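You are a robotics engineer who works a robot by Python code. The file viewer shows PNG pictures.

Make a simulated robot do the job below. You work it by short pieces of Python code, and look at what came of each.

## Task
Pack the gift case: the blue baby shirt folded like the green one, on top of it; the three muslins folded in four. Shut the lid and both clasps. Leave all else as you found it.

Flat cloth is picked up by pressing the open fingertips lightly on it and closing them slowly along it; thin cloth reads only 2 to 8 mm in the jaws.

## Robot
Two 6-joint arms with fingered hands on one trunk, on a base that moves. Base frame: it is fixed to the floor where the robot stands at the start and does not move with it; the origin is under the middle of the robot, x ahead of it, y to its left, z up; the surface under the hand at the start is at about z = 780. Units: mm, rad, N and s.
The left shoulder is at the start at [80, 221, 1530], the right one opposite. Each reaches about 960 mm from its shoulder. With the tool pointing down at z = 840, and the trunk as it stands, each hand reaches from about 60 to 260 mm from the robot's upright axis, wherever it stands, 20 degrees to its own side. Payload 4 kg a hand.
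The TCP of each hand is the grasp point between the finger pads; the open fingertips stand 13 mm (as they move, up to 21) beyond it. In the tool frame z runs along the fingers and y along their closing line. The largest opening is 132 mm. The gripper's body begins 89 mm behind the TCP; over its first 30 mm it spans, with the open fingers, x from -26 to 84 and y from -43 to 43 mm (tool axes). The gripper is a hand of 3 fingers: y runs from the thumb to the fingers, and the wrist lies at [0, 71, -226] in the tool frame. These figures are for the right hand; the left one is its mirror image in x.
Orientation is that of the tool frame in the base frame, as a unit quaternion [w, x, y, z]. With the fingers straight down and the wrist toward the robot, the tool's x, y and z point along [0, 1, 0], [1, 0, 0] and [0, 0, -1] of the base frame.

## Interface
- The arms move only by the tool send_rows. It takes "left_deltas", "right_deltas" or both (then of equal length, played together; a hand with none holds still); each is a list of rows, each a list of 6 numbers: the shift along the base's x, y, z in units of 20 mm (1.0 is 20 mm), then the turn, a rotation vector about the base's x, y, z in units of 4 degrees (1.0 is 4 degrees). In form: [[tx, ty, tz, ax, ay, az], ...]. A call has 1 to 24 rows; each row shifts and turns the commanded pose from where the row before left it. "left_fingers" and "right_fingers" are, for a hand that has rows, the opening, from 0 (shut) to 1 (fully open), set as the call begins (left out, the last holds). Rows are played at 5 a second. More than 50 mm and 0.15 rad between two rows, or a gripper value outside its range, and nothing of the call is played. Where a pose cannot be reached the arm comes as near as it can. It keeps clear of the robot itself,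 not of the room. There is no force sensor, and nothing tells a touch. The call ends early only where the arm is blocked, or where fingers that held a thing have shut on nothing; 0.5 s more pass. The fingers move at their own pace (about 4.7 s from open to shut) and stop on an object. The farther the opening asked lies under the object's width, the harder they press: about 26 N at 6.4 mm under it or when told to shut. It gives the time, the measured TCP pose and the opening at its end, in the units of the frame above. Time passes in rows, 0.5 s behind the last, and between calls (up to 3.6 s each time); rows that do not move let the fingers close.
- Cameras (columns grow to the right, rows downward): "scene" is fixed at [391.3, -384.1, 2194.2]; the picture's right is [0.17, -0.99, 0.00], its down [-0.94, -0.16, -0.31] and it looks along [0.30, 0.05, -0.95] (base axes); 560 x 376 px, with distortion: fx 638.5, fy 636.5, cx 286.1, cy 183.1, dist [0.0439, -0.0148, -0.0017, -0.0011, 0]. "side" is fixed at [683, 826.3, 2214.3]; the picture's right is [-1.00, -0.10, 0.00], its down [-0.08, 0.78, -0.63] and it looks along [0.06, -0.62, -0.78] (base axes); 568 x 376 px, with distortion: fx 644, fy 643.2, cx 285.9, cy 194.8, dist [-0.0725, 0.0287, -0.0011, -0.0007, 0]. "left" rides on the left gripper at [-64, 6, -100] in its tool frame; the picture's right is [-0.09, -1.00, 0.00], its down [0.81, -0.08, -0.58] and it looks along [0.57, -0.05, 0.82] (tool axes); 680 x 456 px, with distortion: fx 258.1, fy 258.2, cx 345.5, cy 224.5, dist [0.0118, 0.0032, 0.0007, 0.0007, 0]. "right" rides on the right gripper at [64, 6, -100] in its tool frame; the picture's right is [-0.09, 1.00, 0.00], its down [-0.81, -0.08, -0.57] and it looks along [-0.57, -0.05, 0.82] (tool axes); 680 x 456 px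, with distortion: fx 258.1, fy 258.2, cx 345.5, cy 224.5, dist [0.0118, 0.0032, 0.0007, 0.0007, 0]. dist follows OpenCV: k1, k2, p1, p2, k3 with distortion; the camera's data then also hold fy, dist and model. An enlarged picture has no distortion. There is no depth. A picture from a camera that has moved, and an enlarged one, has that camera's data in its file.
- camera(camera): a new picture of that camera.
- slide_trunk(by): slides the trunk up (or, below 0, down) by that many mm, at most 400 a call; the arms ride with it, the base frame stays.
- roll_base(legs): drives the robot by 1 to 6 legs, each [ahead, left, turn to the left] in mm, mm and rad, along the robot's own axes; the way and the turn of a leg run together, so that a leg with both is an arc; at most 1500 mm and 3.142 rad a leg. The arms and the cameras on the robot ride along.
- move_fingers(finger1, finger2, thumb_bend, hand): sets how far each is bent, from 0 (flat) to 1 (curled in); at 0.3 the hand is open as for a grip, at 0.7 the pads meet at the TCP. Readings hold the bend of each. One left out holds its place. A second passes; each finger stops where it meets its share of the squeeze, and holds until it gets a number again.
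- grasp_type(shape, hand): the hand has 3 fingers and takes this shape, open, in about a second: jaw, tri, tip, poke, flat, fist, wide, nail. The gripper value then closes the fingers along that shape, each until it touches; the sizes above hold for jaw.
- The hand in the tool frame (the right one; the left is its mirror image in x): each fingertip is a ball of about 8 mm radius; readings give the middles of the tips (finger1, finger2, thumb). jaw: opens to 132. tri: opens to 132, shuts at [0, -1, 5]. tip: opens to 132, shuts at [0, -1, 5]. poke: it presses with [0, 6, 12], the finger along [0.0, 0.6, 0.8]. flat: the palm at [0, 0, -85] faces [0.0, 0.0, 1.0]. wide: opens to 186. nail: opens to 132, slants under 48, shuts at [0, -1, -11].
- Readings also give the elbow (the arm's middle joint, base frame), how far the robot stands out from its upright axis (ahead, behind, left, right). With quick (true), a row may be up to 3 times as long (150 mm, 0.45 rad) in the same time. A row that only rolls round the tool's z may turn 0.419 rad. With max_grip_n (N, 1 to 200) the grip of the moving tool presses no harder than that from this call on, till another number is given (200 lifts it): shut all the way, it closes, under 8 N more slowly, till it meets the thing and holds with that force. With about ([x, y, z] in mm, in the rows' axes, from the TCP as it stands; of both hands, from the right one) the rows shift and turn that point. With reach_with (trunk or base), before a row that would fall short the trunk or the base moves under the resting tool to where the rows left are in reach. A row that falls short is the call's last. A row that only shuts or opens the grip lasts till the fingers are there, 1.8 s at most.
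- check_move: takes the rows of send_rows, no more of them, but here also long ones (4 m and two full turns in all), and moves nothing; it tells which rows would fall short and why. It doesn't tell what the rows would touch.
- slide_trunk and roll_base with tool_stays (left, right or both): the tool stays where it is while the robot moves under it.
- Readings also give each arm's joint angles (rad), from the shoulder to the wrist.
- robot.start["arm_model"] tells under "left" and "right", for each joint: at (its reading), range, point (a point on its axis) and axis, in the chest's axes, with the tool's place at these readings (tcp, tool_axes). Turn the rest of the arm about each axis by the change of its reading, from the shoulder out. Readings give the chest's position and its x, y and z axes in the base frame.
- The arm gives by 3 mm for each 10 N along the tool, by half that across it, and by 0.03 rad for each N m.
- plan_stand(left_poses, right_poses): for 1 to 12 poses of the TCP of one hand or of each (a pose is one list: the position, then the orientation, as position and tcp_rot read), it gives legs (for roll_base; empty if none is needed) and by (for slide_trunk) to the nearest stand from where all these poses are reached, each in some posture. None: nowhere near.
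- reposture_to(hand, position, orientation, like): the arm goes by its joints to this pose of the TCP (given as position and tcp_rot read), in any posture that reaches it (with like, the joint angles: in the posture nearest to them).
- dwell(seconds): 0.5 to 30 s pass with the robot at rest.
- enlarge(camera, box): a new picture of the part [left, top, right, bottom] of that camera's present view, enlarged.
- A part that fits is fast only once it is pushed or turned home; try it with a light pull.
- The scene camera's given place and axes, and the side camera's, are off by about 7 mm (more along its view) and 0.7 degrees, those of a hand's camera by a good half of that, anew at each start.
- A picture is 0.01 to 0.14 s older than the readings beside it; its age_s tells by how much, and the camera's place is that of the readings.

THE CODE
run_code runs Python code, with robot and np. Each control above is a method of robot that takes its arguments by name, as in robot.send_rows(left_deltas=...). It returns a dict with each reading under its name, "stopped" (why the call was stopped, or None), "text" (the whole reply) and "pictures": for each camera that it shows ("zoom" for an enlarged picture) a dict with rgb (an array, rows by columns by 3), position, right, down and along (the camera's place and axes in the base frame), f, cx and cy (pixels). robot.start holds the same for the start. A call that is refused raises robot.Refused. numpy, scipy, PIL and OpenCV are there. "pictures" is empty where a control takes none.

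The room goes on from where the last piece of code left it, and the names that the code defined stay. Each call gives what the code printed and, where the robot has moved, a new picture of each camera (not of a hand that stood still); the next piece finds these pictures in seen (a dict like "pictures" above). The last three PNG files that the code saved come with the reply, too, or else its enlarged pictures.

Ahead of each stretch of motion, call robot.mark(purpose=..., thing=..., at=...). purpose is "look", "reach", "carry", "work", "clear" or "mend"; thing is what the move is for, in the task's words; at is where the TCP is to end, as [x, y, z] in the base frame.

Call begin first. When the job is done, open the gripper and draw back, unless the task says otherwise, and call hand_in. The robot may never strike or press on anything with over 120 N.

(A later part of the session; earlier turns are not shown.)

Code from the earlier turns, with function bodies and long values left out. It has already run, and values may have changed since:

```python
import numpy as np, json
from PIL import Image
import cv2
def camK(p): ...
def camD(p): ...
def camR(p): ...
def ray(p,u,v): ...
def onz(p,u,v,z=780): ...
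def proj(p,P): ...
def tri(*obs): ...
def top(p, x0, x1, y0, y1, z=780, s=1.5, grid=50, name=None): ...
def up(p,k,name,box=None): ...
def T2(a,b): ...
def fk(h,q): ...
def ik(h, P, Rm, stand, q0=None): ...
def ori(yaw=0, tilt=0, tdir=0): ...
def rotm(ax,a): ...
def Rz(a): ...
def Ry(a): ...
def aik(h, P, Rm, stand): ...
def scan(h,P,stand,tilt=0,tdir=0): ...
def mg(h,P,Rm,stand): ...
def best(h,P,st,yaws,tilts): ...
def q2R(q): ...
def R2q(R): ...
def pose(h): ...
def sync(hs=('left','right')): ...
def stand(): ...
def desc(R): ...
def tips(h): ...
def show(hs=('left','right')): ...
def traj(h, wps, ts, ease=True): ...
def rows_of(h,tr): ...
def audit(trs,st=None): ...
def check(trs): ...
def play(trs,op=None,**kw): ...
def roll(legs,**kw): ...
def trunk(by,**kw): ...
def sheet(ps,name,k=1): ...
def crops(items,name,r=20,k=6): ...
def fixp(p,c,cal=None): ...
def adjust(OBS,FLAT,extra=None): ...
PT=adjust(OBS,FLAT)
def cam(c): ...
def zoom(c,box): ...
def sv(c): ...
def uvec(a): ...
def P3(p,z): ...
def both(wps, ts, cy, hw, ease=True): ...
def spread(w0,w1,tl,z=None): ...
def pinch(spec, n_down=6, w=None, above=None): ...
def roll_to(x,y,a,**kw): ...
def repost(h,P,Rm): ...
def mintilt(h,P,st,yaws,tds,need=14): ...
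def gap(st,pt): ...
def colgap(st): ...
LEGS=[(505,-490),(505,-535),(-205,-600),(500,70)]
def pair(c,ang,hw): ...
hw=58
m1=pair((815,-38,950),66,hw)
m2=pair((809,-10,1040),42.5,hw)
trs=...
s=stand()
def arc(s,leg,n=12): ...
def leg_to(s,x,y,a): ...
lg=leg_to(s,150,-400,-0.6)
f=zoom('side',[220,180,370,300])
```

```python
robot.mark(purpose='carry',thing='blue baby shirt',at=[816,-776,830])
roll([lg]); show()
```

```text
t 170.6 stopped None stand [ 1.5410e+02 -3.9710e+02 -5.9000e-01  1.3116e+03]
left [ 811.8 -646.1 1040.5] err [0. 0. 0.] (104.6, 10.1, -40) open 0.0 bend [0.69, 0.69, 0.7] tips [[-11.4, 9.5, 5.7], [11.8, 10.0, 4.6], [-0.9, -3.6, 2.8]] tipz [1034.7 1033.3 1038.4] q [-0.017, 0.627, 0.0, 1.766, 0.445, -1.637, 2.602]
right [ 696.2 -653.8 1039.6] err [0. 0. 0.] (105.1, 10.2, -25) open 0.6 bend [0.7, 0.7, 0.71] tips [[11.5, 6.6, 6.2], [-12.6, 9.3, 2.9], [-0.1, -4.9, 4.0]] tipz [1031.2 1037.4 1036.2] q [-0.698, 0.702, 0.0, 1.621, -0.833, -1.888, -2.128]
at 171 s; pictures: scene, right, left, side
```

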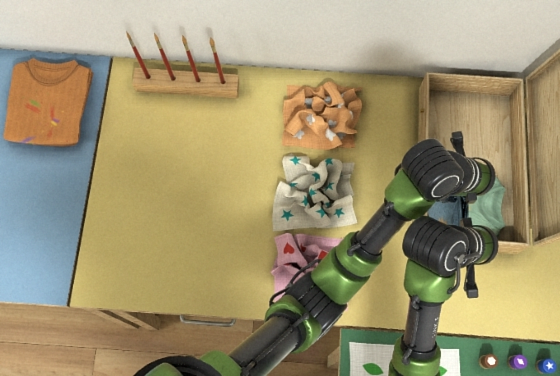

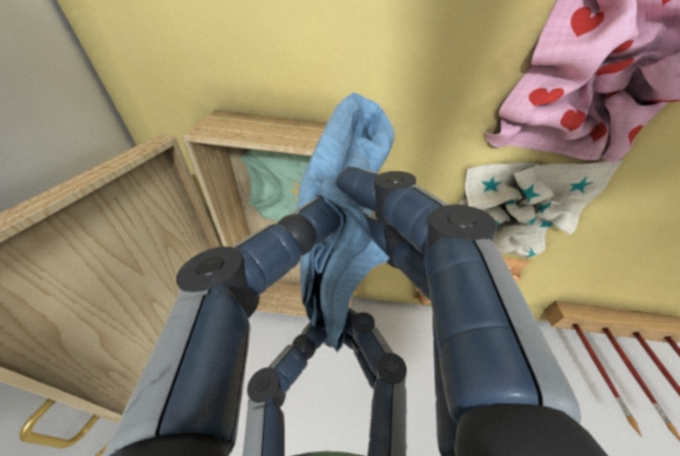

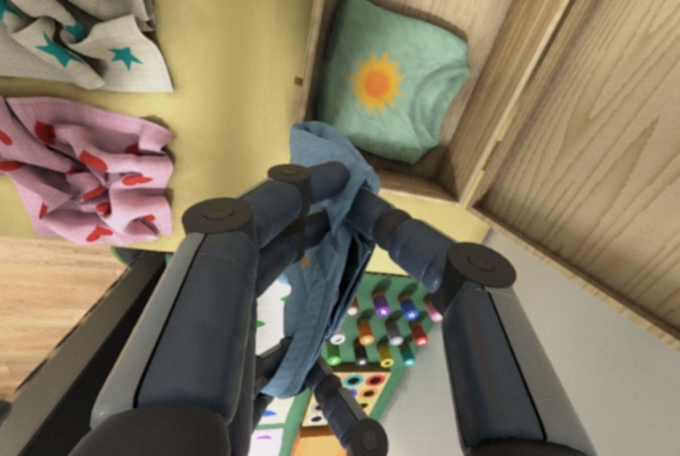

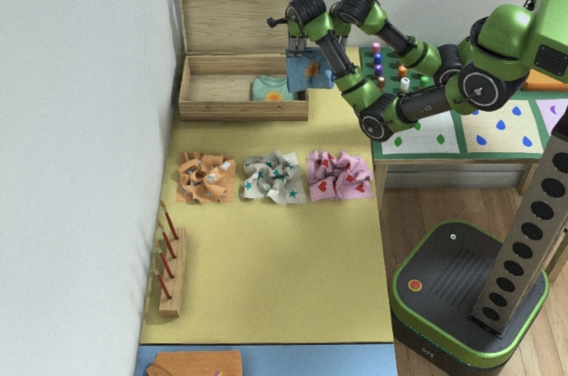

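```python
C1={k:seen[k] for k in seen}
zl=robot.enlarge(camera='left',box=[280,0,520,230])['pictures']['zoom']; zr=robot.enlarge(camera='right',box=[150,90,330,250])['pictures']['zoom']
def marks(p,c,names,name,k=1.5):
    im=cv2.resize(np.ascontiguousarray(p['rgb']),None,fx=k,fy=k,interpolation=cv2.INTER_CUBIC)
    for n in names:
        u,v=proj(fixp(p,c),PT[n])[0]*k
        if 0<=u<im.shape[1] and 0<=v<im.shape[0]: cv2.drawMarker(im,(int(u),int(v)),(255,0,0),cv2.MARKER_CROSS,12,1); cv2.putText(im,n,(int(u)+5,int(v)-5),0,.5,(255,0,0),1)
    Image.fromarray(im).save(name)
marks(zl,'left',['sun','k2','c2','c3'],'a.png'); marks(zr,'right',['sun','k2','c2','c3','c1','c4','c5'],'b.png')
f=zoom('side',[240,10,360,110]); up(f,1.6,'c.png')
```

```text
at 171 s; pictures: a.png, b.png, c.png
```

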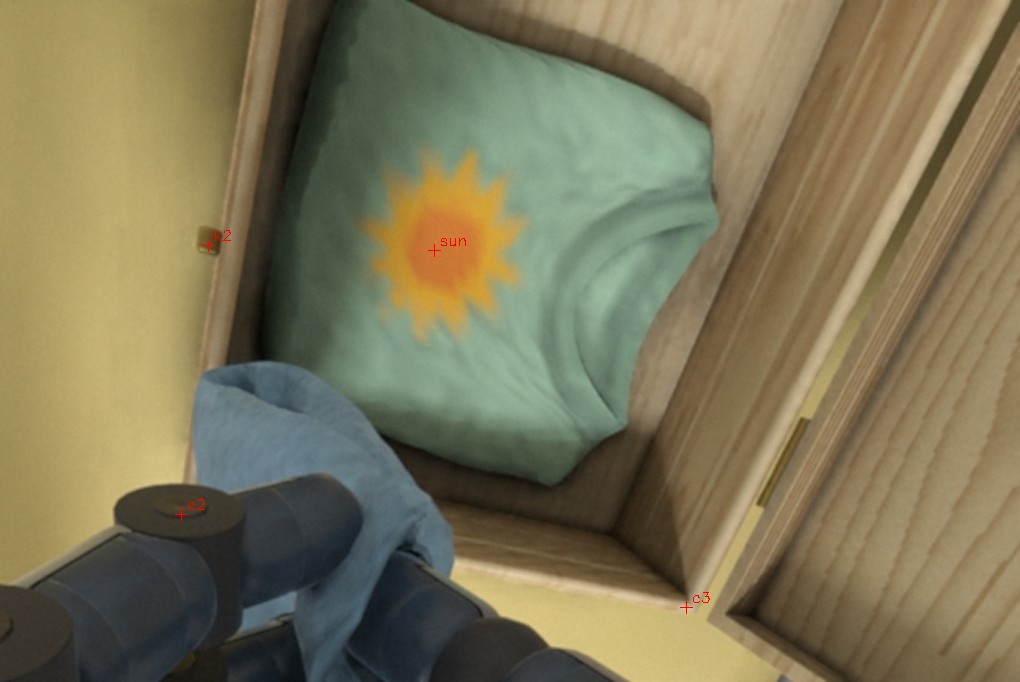

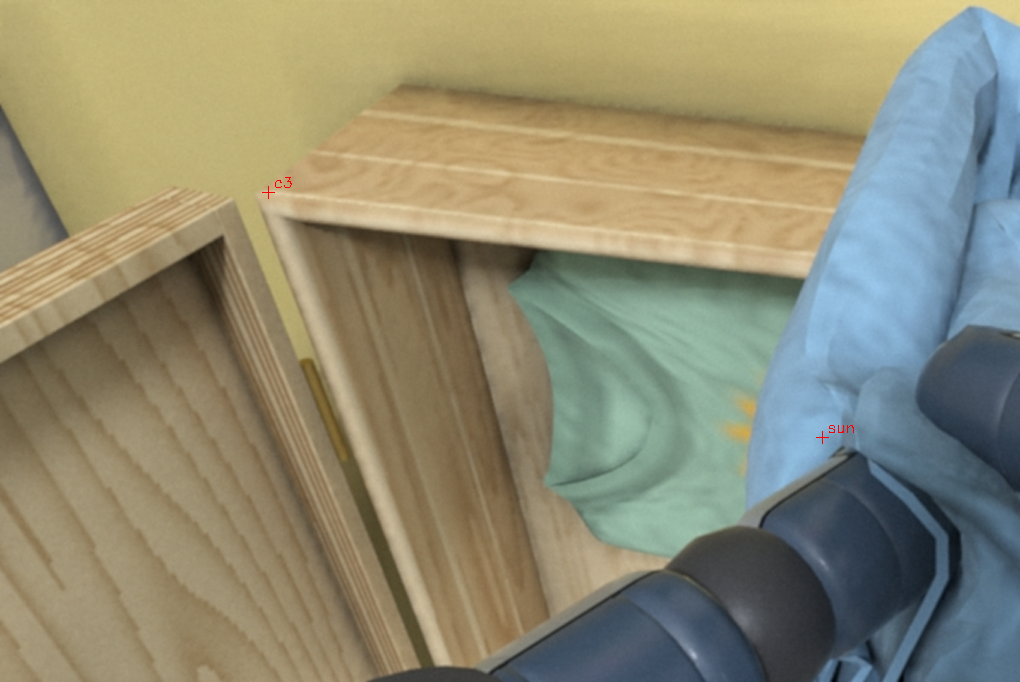

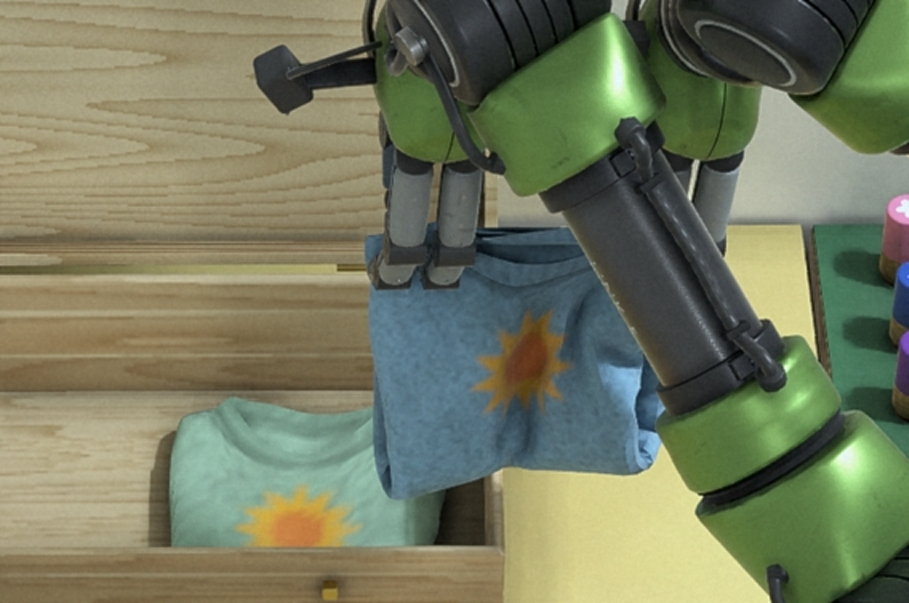

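```python
zlf=fixp(zl,'left'); zrf=fixp(zr,'right'); k=1.5
print('green collar',tri((zlf,718/k,218/k),(zrf,545/k,486/k)),tri((zlf,626/k,428/k),(zrf,511/k,288/k)))
print('green fold',onz(zlf,262/k,340/k,792).round(),onz(zlf,335/k,5/k,792).round(),'shoulders',onz(zlf,710/k,125/k,792).round(),onz(zlf,555/k,485/k,792).round())
print('front inner rim',onz(zlf,228/k,350/k,859).round(),onz(zlf,288/k,10/k,859).round(),'back inner rim',onz(zlf,675/k,590/k,859).round(),onz(zlf,985/k,20/k,859).round())
print('packet L',tri((zlf,205/k,375/k),(f,398/1.6,497/1.6)),'packet R',tri((zrf,975/k,10/k),(f,650/1.6,465/1.6)))
print('mid bottom', onz(f,505/1.6,468/1.6,905))
```

```text
green collar (array([ 925.6, -806.3,  799.1]), [0.3, 0.3]) (array([ 837.6, -811.1,  798.2]), [1.3, 1.3])
green fold [ 820. -642.  792.] [ 934. -635.  792.] shoulders [ 953. -789.  792.] [ 802. -795.  792.]
front inner rim [ 820. -626.  859.] [ 913. -618.  859.] back inner rim [ 787. -835.  859.] [ 991. -828.  859.]
packet L (array([ 814.4, -620. ,  896.1]), [1.4, 1.4]) packet R (array([ 688.8, -663.3,  890.2]), [1.3, 1.3])
mid bottom [ 760.32415467 -637.0586171   905.        ]
at 171 s; pictures: none, as the robot has not moved
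```

```python
hw=60; ang=3
m1=pair((872,-668,1025),ang,hw)
trs={'left':traj('left',[(m1[0],ori(96,12,-35))],[9]),'right':traj('right',[(m1[1],ori(100,10,-25))],[9])}
audit(trs); r=check(trs)
st=list(stand()); st[3]-=70
for c_,tl in [((873,-668,955),12),((876,-705,912),14),((878,-745,866),16),((879,-768,830),18),((880,-790,828),18)]:
    m=pair(c_,ang,hw); print(c_,mg('left',m[0],ori(100,tl,-35),st),mg('right',m[1],ori(100,tl-5,-25),st))
if 'every row is in reach' in r['text']:
    play(trs); trunk(-70); show()
    f=zoom('side',[220,20,340,120]); up(f,1.6,'c.png')
```

```text
left rows 9 max step 15.3 mm 0.020 rad min margin 0.39 at row 0 min slack 92 [-0.02  0.63  0.    1.73  0.45 -1.61  2.58]
right rows 9 max step 14.8 mm 0.011 rad min margin 0.14 at row 0 min slack 50 [-0.69  0.71  0.    1.59 -0.82 -1.87 -2.11]
every row is in reach
left fingertips at the last pose, as now bent (base frame): [[944.0, -654.0, 1020.0], [920.0, -656.0, 1018.0], [933.0, -668.0, 1023.0]]
right fingertips at the last pose, as now bent (base frame): [[801.0, -666.0, 1017.0], [823.0, -660.0, 1023.0], [814.0, -676.0, 1023.0]]
(873, -668, 955)  0.59/  95  0.34/  39
(876, -705, 912)  0.73/  73  0.45/  38
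(878, -745, 866)  0.80/  45  0.58/  32
(879, -768, 830)  0.73/  27  0.69/  26
(880, -790, 828)  0.55/  13  0.68/  22
t 175.1 stopped None stand [ 1.5410e+02 -3.9710e+02 -5.9000e-01  1.2425e+03]
left [ 931.5 -664.1  956.3] err [0. 0. 0.] (96.3, 12.0, -34) open 0.0 bend [0.69, 0.7, 0.7] tips [[-11.4, 9.5, 5.7], [11.8, 10.0, 4.6], [-0.9, -3.6, 2.8]] tipz [951.2 948.6 954.2] q [0.072, 0.86, 0.0, 1.251, 0.565, -1.457, 2.265]
right [ 812.3 -670.8  956.3] err [0. 0. 0.] (100.0, 10.2, -26) open 0.6 bend [0.7, 0.7, 0.71] tips [[11.5, 6.6, 6.2], [-12.6, 9.3, 2.9], [-0.1, -4.9, 4.0]] tipz [947.9 954.3 952.9] q [-0.654, 1.005, 0.0, 0.97, -0.787, -1.672, -1.833]
at 175 s; pictures: scene, right, left, side, c.png
```

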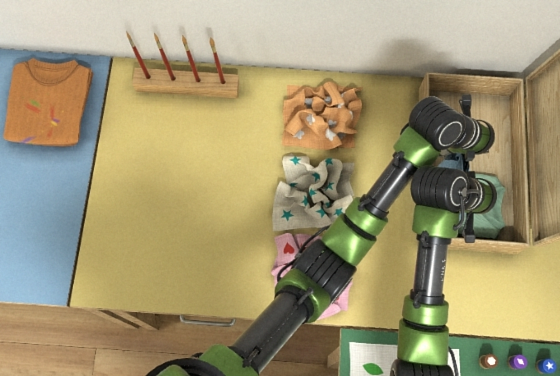

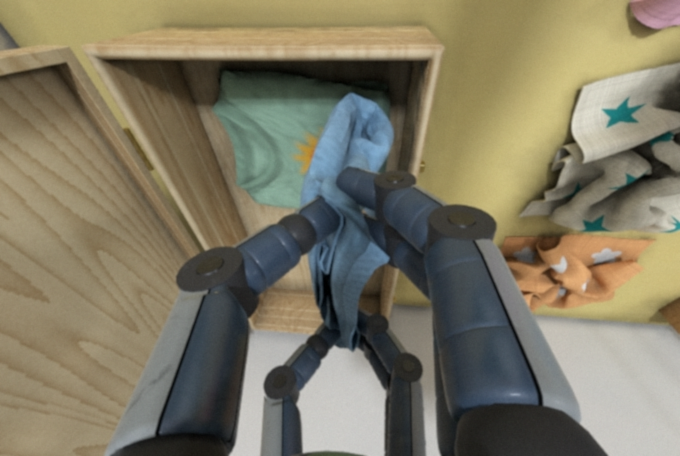

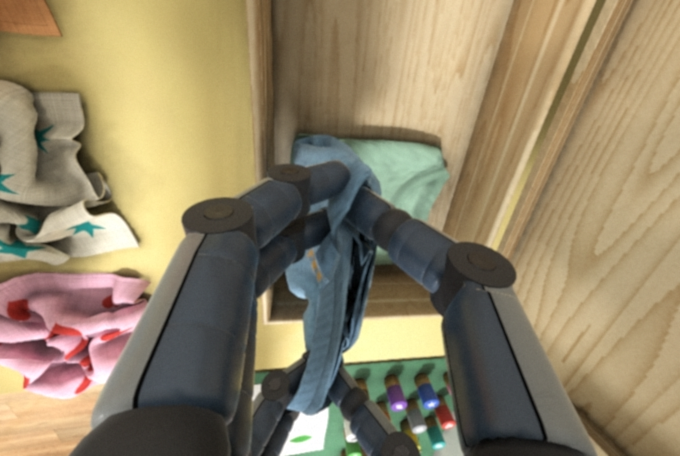

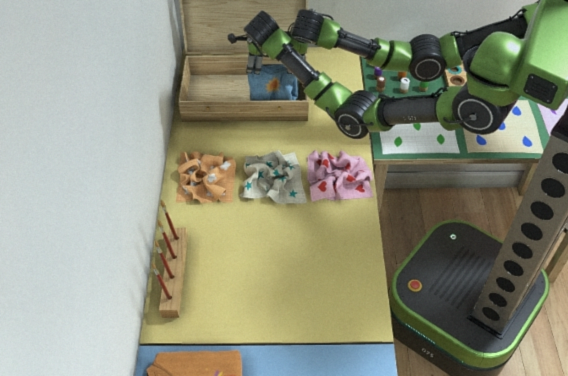

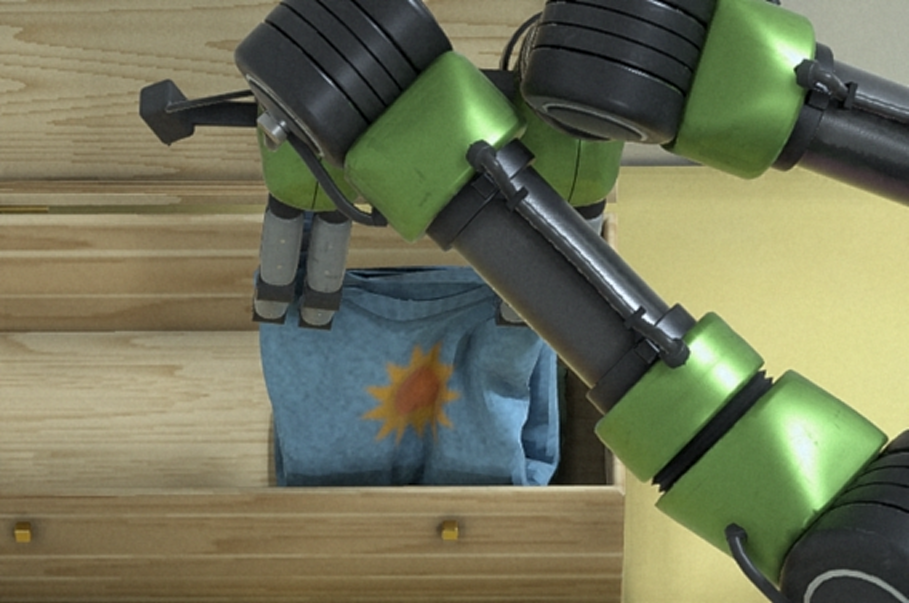

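```python
def lay(wps,ts,yl=98,yr=100,ease=True):
    L=[];Rr=[]
    for c_,tl in wps:
        m=pair(c_,ang,hw); L.append((m[0],ori(yl,tl,-35))); Rr.append((m[1],ori(yr,tl-4,-25)))
    return {'left':traj('left',L,ts,ease),'right':traj('right',Rr,ts,ease)}
trs=lay([((874,-676,936),13),((877,-712,897),14),((879,-746,860),16),((880,-764,836),17)],[3,7,11,15])
audit(trs); r=check(trs)
if 'every row is in reach' in r['text']:
    play(trs); show()
    f=zoom('side',[220,30,340,120]); g=zoom('scene',[405,150,540,255]); sheet([f,g],'c.png',1.3)
```

```text
left rows 15 max step 15.7 mm 0.012 rad min margin 0.57 at row 0 min slack 26 [ 0.07  0.85  0.    1.24  0.57 -1.43  2.26]
right rows 15 max step 15.8 mm 0.009 rad min margin 0.35 at row 0 min slack 27 [-0.65  1.    0.    0.95 -0.78 -1.66 -1.83]
every row is in reach
left fingertips at the last pose, as now bent (base frame): [[952.0, -751.0, 830.0], [929.0, -753.0, 827.0], [942.0, -765.0, 833.0]]
right fingertips at the last pose, as now bent (base frame): [[808.0, -763.0, 826.0], [831.0, -756.0, 833.0], [821.0, -772.0, 833.0]]
t 178.5 stopped None stand [ 1.5410e+02 -3.9710e+02 -5.9000e-01  1.2426e+03]
left [ 940.6 -760.4  835.7] err [ 0.7  0.5 -0.3] (97.8, 16.7, -36) open 0.0 bend [0.69, 0.7, 0.7] tips [[-11.4, 9.5, 5.7], [11.8, 10.0, 4.6], [-0.9, -3.6, 2.8]] tipz [830.8 826.9 833.9] q [-0.044, 0.915, 0.0, 0.757, 0.604, -0.946, 2.084]
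right [ 820.4 -766.5  835.2] err [ 0.3  0.6 -0.8] (100.3, 12.4, -25) open 0.6 bend [0.7, 0.7, 0.71] tips [[11.5, 6.6, 6.2], [-12.6, 9.3, 2.9], [-0.1, -4.9, 4.0]] tipz [826.3 833.4 831.9] q [-0.515, 0.929, 0.0, 0.756, -0.771, -1.337, -1.705]
at 179 s; pictures: scene, right, left, side, c.png
```

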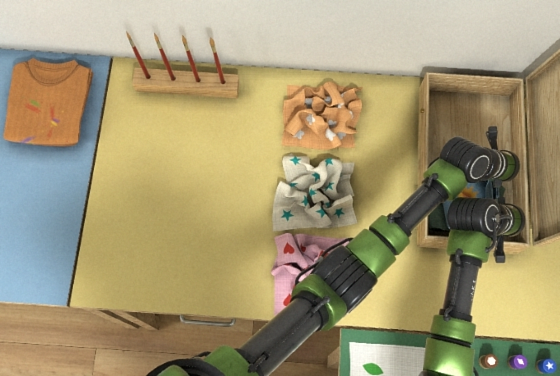

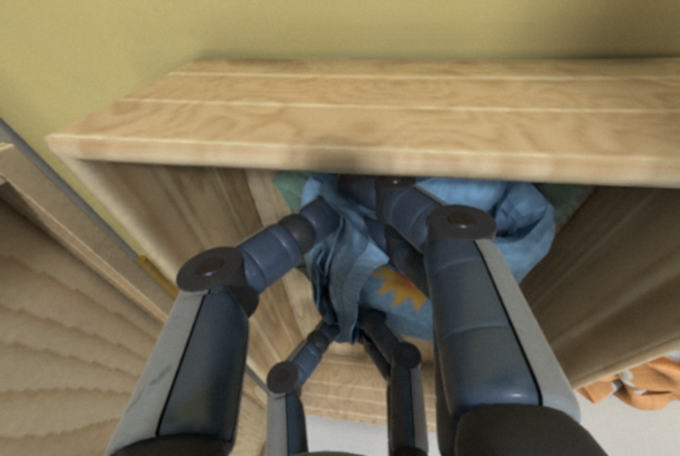

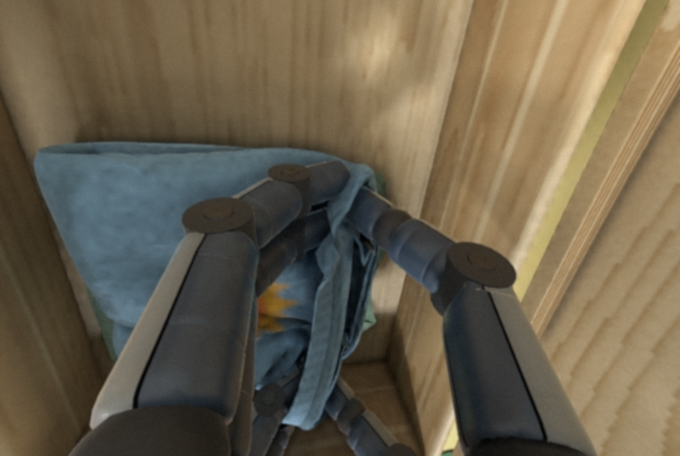

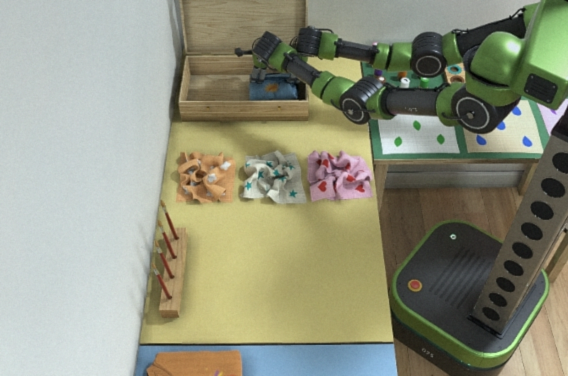

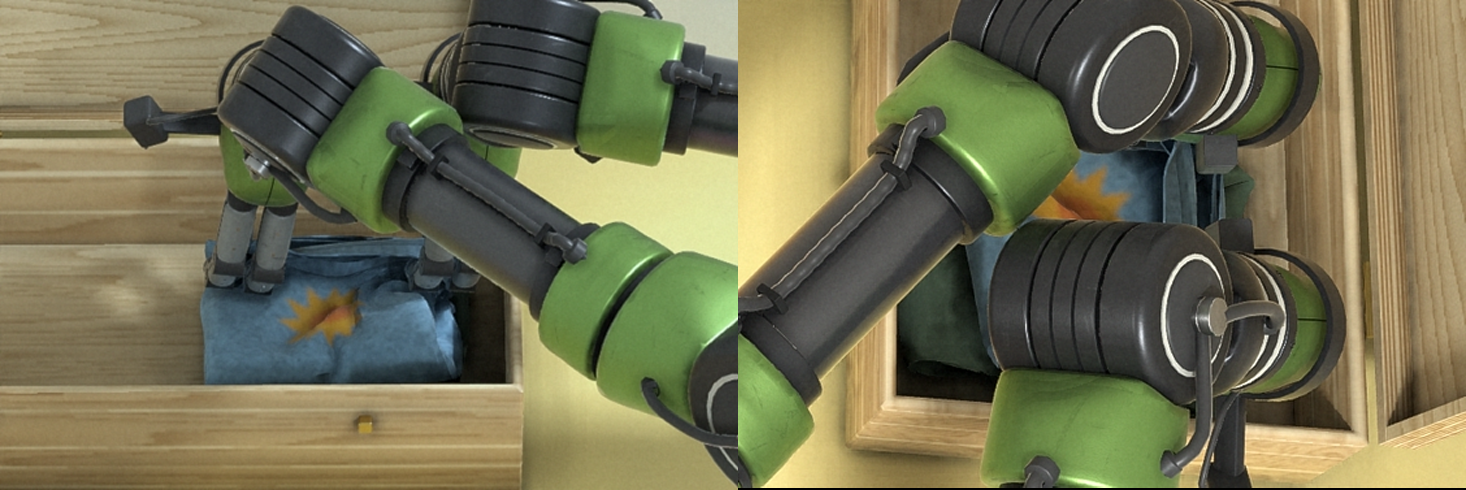

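```python
p,R=pose('left'); Lc=sv('left')
def intool(u,v,x):
    o,d=ray(Lc,u,v); o=R.T@(o-p); d=R.T@d; return (o+d*(x-o[0])/d[0]).round()
print('closed: knuckle',intool(492,268,-11),'mid',intool(394,230,-6),'finger knuckle',intool(218,215,-23),'mid',intool(288,175,-21))
print('open 30: knuckle',intool(527,275,-11),'mid',intool(428,232,-6),'finger knuckle',intool(175,218,-23))
print('open 45: knuckle',intool(547,283,-11),'mid',intool(447,236,-6))
print('open 132: knuckle',intool(566,292,-11))
print('blue fold L',onz(Lc,36,158,812).round(),'R',onz(sv('right'),553,215,820).round())
```

```text
closed: knuckle [-11. -41. -43.] mid [ -6. -16. -21.] finger knuckle [-23.  36. -44.] mid [-21.  24. -13.]
open 30: knuckle [-11. -50. -45.] mid [ -6. -29. -20.] finger knuckle [-23.  45. -47.]
open 45: knuckle [-11. -55. -48.] mid [ -6. -36. -22.]
open 132: knuckle [-11. -58. -51.]
blue fold L [ 938. -636.  812.] R [ 817. -668.  820.]
at 179 s; pictures: none, as the robot has not moved
```

```python
pl=np.array([941,-768,828.]); pr=np.array([818,-779,828.])
trs={'left':traj('left',[(pl,ori(96,16,-25))],[4]),'right':traj('right',[(pr,ori(98,11,-15))],[4])}
audit(trs); play(trs)
robot.mark(purpose='clear',thing='blue baby shirt',at=[800,-740,960])
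trs={'left':traj('left',[(pl+[0,-7,0],None),(pl+[1,-15,1],None),(pl+[0,-14,45],ori(98,17,-30)),((915,-725,950),ori(105,17,-35))],[4,7,11,17],ease=False),
     'right':traj('right',[(pr+[0,-5,0],None),(pr+[0,-10,1],None),(pr+[0,-9,45],ori(100,11,-20)),((790,-745,950),ori(105,13,-25))],[4,7,11,17],ease=False)}
audit(trs); r=check(trs)
if 'every row is in reach' in r['text']:
    play(trs,op={'left':32,'right':32}); show()
    f=zoom('side',[220,30,340,120]); g=zoom('scene',[405,150,540,255]); sheet([f,g],'c.png',1.3)
```

```text
left rows 4 max step 2.7 mm 0.017 rad min margin 0.57 at row 3 min slack 14 [-0.07  0.98  0.    0.61  0.57 -0.89  2.04]
right rows 4 max step 3.6 mm 0.016 rad min margin 0.65 at row 3 min slack 20 [-0.48  0.95  0.    0.69 -0.73 -1.32 -1.68]
left rows 17 max step 21.1 mm 0.021 rad min margin 0.41 at row 6 min slack 5 [-0.09  1.06  0.    0.44  0.6  -0.81  2.  ]
right rows 17 max step 19.0 mm 0.016 rad min margin 0.43 at row 16 min slack 19 [-0.54  0.86  0.    1.2  -0.74 -1.58 -2.01]
every row is in reach
left fingertips at the last pose, as now bent (base frame): [[926.0, -714.0, 943.0], [903.0, -719.0, 941.0], [917.0, -729.0, 947.0]]
right fingertips at the last pose, as now bent (base frame): [[778.0, -742.0, 940.0], [800.0, -733.0, 947.0], [792.0, -750.0, 947.0]]
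t 187.9 stopped None stand [ 1.5410e+02 -3.9710e+02 -5.9000e-01  1.2426e+03]
left [ 915.9 -724.5  948.3] err [ 0.9  0.5 -1.7] (104.5, 17.1, -36) open 30.1 bend [0.61, 0.61, 0.61] tips [[-12.0, 23.8, 4.8], [12.5, 24.7, 5.5], [-0.1, -24.5, 5.2]] tipz [940.6 935.1 948.9] q [-0.031, 0.819, 0.0, 1.271, 0.45, -1.25, 2.417]
right [ 789.8 -744.9  947.9] err [-0.2  0.1 -2.1] (104.9, 12.5, -25) open 32.6 bend [0.6, 0.6, 0.6] tips [[12.1, 24.1, 4.2], [-12.3, 24.6, 5.3], [0.0, -25.4, 3.8]] tipz [938.4 941.3 947.7] q [-0.545, 0.869, 0.0, 1.204, -0.74, -1.59, -2.014]
at 188 s; pictures: scene, right, left, side, c.png
```

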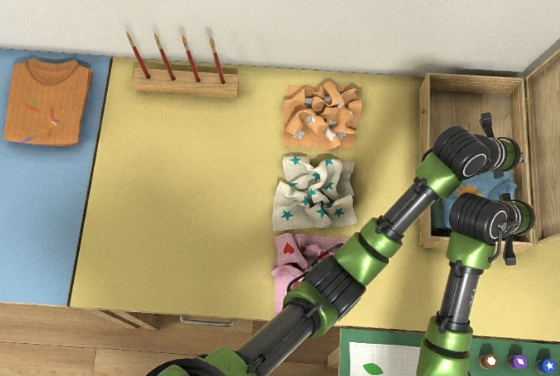

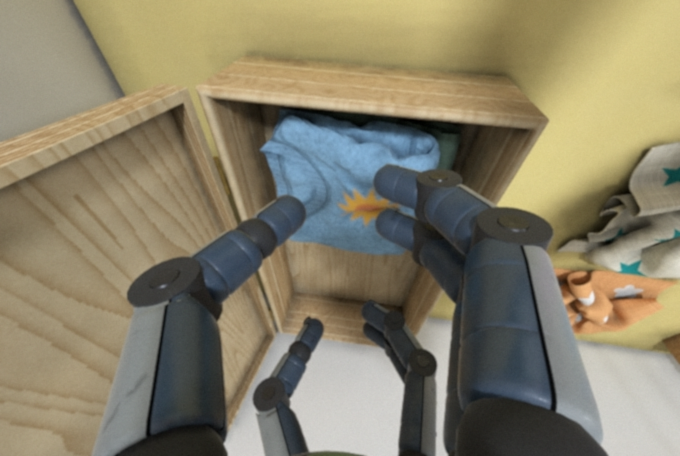

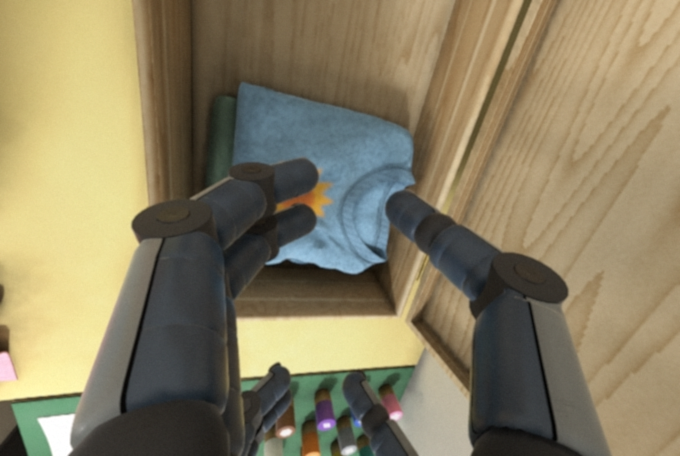

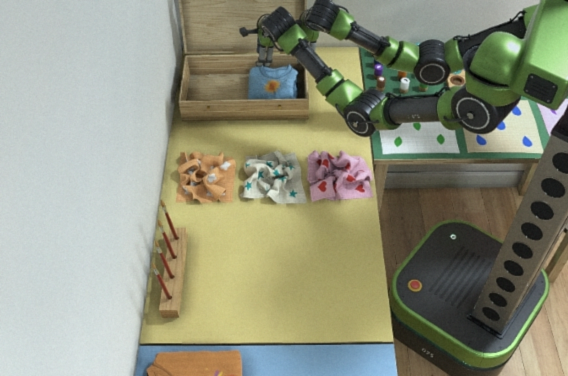

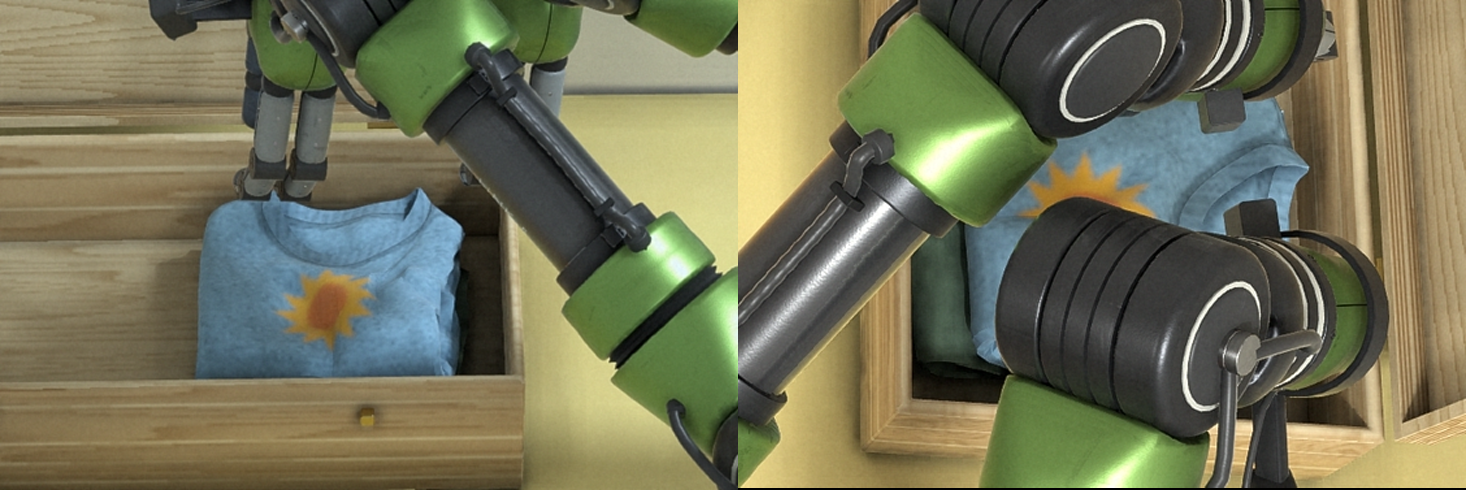

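```python
c=zoom('left',[195,70,435,290]); d=zoom('right',[245,95,475,270]); sheet([c,d],'a.png',1.1)
i1=top(c,760,1000,-860,-600,z=818,s=2.4,grid=20); i2=top(d,760,1000,-860,-600,z=818,s=2.4,grid=20); Image.fromarray(np.concatenate([i1,i2],1)).save('b.png')
Zb2=robot.enlarge(camera='side',box=[170,30,320,130])['pictures']['zoom']; marks(Zb2,'side',['c1','c2','c3','c4','c5','k1','k2'],'c.png',2)
```

```text
at 188 s; pictures: a.png, b.png, c.png
```

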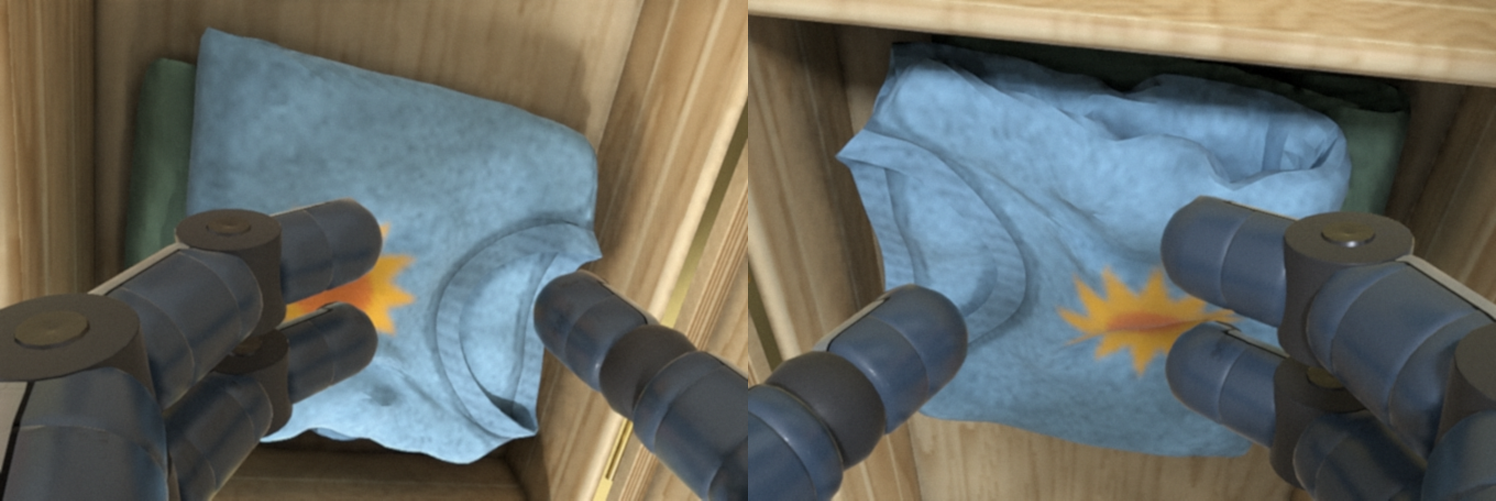

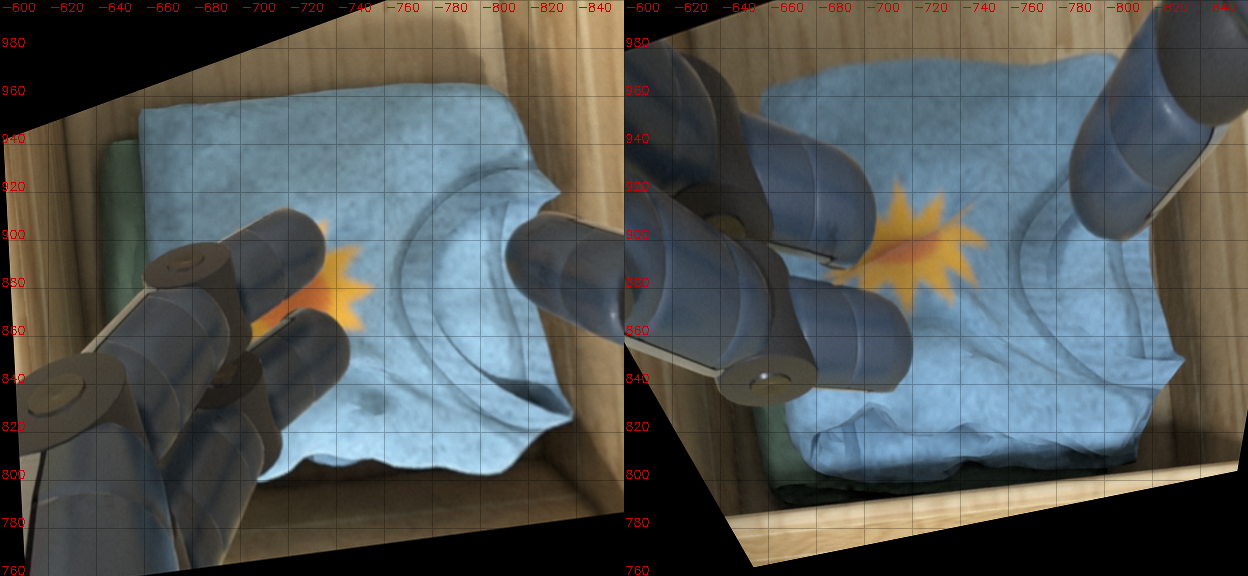

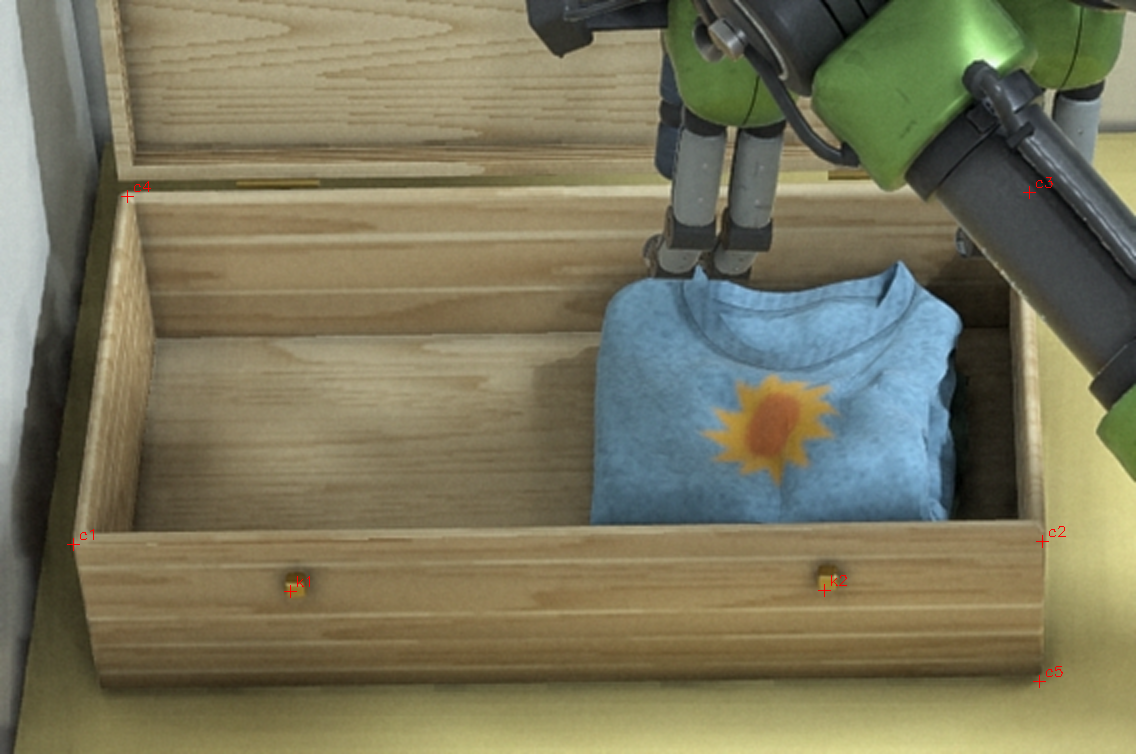

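```python
def bestpose(h,P,st,yaws,tilts,tds):
    b=None
    for tl in tilts:
        for yw in yaws:
            for td in tds:
                q,m,sl=aik(h,P,ori(yw,tl,td),st)[0]
                if q is None or sl<12 or m<0.1 or q[5]>-0.25: continue
                sg=1 if h=='left' else 1
                if q[6]<0: continue
                if b is None or sl>b[3]: b=(tl,yw,td,round(sl),round(m,2),q.round(2).tolist())
        if b: return b
for st in [(170,-420,-0.25,1200),(170,-440,-0.3,1200),(170,-440,-0.3,1120),(175,-430,-0.35,1150),(180,-380,-0.25,1150)]:
    l,r_=pair((1090,-690,930),78,56)
    print(st,[round(gap(st,p)) for p in LEGS],round(colgap(np.array(st[:3]))))
    print('   L',bestpose('left',l,st,[125,135,145],range(10,60,4),[-40,-25,-10]))
    print('   R',bestpose('right',r_,st,[-170,-160,-150],range(10,60,4),[-20,-5,10]))
```

```text
(170, -420, -0.25, 1200) [52, 63, 73, 292] 8
   L (46, 135, -25, 14, np.float64(0.57), [-0.2, 1.05, 0.0, 0.61, 0.87, -0.28, 2.02])
   R (42, -170, -5, 17, np.float64(0.61), [-0.12, 1.05, 0.0, 0.65, 0.67, -0.35, 2.29])
(170, -440, -0.3, 1200) [45, 58, 64, 320] -7
   L (34, 145, -25, 17, np.float64(0.22), [-0.14, 1.08, 0.0, 0.65, 0.25, -0.46, 2.78])
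   R (50, -160, -5, 14, np.float64(0.57), [-0.18, 1.03, 0.0, 0.61, 1.24, -0.33, 1.58])
(170, -440, -0.3, 1120) [45, 58, 64, 320] -7
   L (30, 145, -25, 17, np.float64(0.14), [-0.14, 1.22, 0.0, 0.64, 0.18, -0.65, 2.86])
   R (38, -170, -5, 13, np.float64(0.42), [-0.2, 1.21, 0.0, 0.59, 0.4, -0.48, 2.58])
(175, -430, -0.35, 1150) [41, 56, 74, 316] 8
   L (26, 145, -25, 16, np.float64(0.11), [-0.1, 1.2, 0.0, 0.63, 0.16, -0.69, 2.89])
   R (46, -170, -5, 15, np.float64(0.59), [-0.23, 1.11, 0.0, 0.62, 0.68, -0.31, 2.28])
(180, -380, -0.25, 1150) [52, 63, 101, 251] 47
   L (46, 135, -25, 14, np.float64(0.57), [-0.26, 1.12, 0.0, 0.61, 0.55, -0.29, 2.35])
   R (34, -170, -20, 14, np.float64(0.43), [-0.1, 1.18, 0.0, 0.61, 0.26, -0.56, 2.57])
at 188 s; pictures: none, as the robot has not moved
```

```python
robot.mark(purpose='reach',thing='pink muslin',at=[600,-465,900])
trs={'left':traj('left',[((790,-620,960),ori(100,5,-35))],[9]),'right':traj('right',[((690,-730,960),ori(110,8,-20))],[9])}
audit(trs); r=check(trs)
lg=leg_to(stand(),182,-235,0.0); print(lg, [min(round(gap(p,q)) for p in arc(stand(),lg)) for q in LEGS])
if 'every row is in reach' in r['text']:
    play(trs); trunk(110); roll([lg]); show()
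```

```text
left rows 9 max step 20.4 mm 0.028 rad min margin 0.26 at row 8 min slack 104 [-0.    0.6   0.    1.8   0.49 -1.75  2.57]
right rows 9 max step 12.7 mm 0.015 rad min margin 0.22 at row 8 min slack 93 [-0.54  0.66  0.    1.65 -0.69 -1.79 -2.28]
every row is in reach
left fingertips at the last pose, as now bent (base frame): [[799.0, -594.0, 953.0], [775.0, -598.0, 951.0], [795.0, -645.0, 955.0]]
right fingertips at the last pose, as now bent (base frame): [[671.0, -712.0, 950.0], [694.0, -703.0, 953.0], [699.0, -753.0, 957.0]]
[-20.733567235626225, 165.6007401829747, 0.59] [59, 76, 110, 98]
t 194.5 stopped None stand [ 1.7940e+02 -2.3790e+02  8.0000e-03  1.3519e+03]
left [ 833.1  -62.6 1068.2] err [0. 0. 0.] (133.7, 5.0, -2) open 30.1 bend [0.61, 0.61, 0.61] tips [[-12.0, 23.8, 4.8], [12.5, 24.7, 5.5], [-0.1, -24.5, 5.2]] tipz [1062.6 1060.4 1064.6] q [0.003, 0.6, 0.0, 1.801, 0.499, -1.763, 2.564]
right [ 810.8 -210.5 1068.6] err [0. 0. 0.] (144.0, 7.6, 14) open 32.6 bend [0.6, 0.6, 0.6] tips [[12.1, 24.1, 4.2], [-12.3, 24.6, 5.3], [0.0, -25.4, 3.8]] tipz [1061.1 1062.5 1067. ] q [-0.543, 0.672, 0.0, 1.651, -0.693, -1.801, -2.278]
at 195 s; pictures: scene, right, left, side
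```

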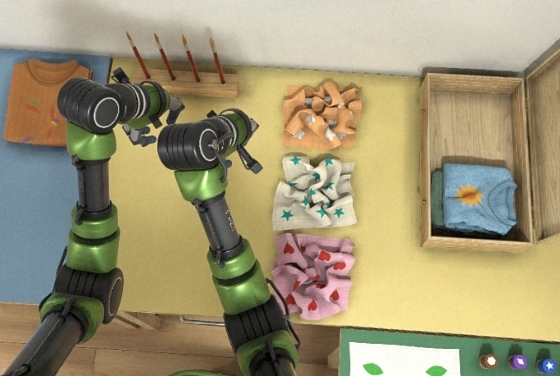

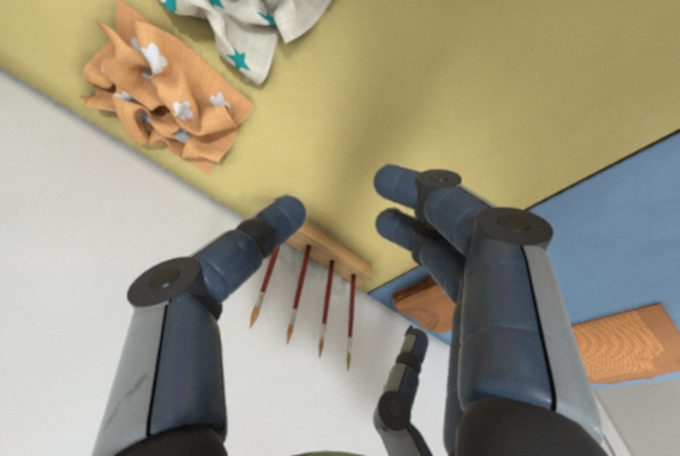

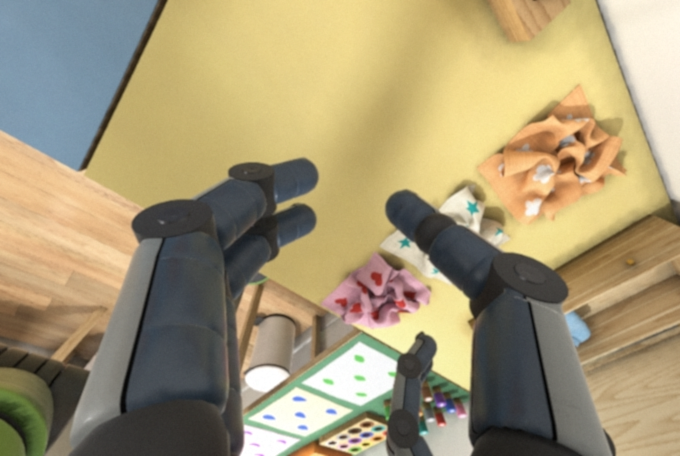

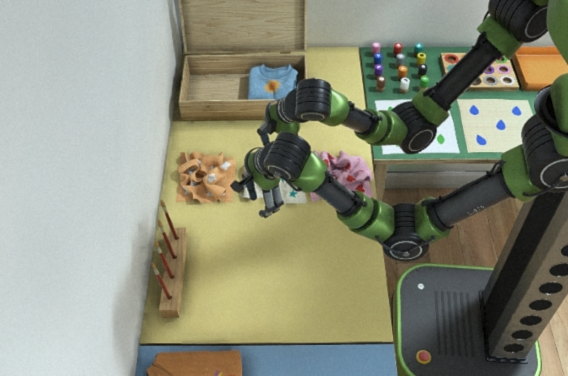

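```python
a=zoom('scene',[415,150,535,250]); up(a,1.6,'a.png')
b=zoom('scene',[262,228,366,324]); up(b,2,'b.png')
c=zoom('scene',[262,75,372,235]); c2=zoom('side',[170,140,250,210]); sheet([c,c2],'c.png',1.3)
PK=b
```

```text
at 195 s; pictures: a.png, b.png, c.png
```

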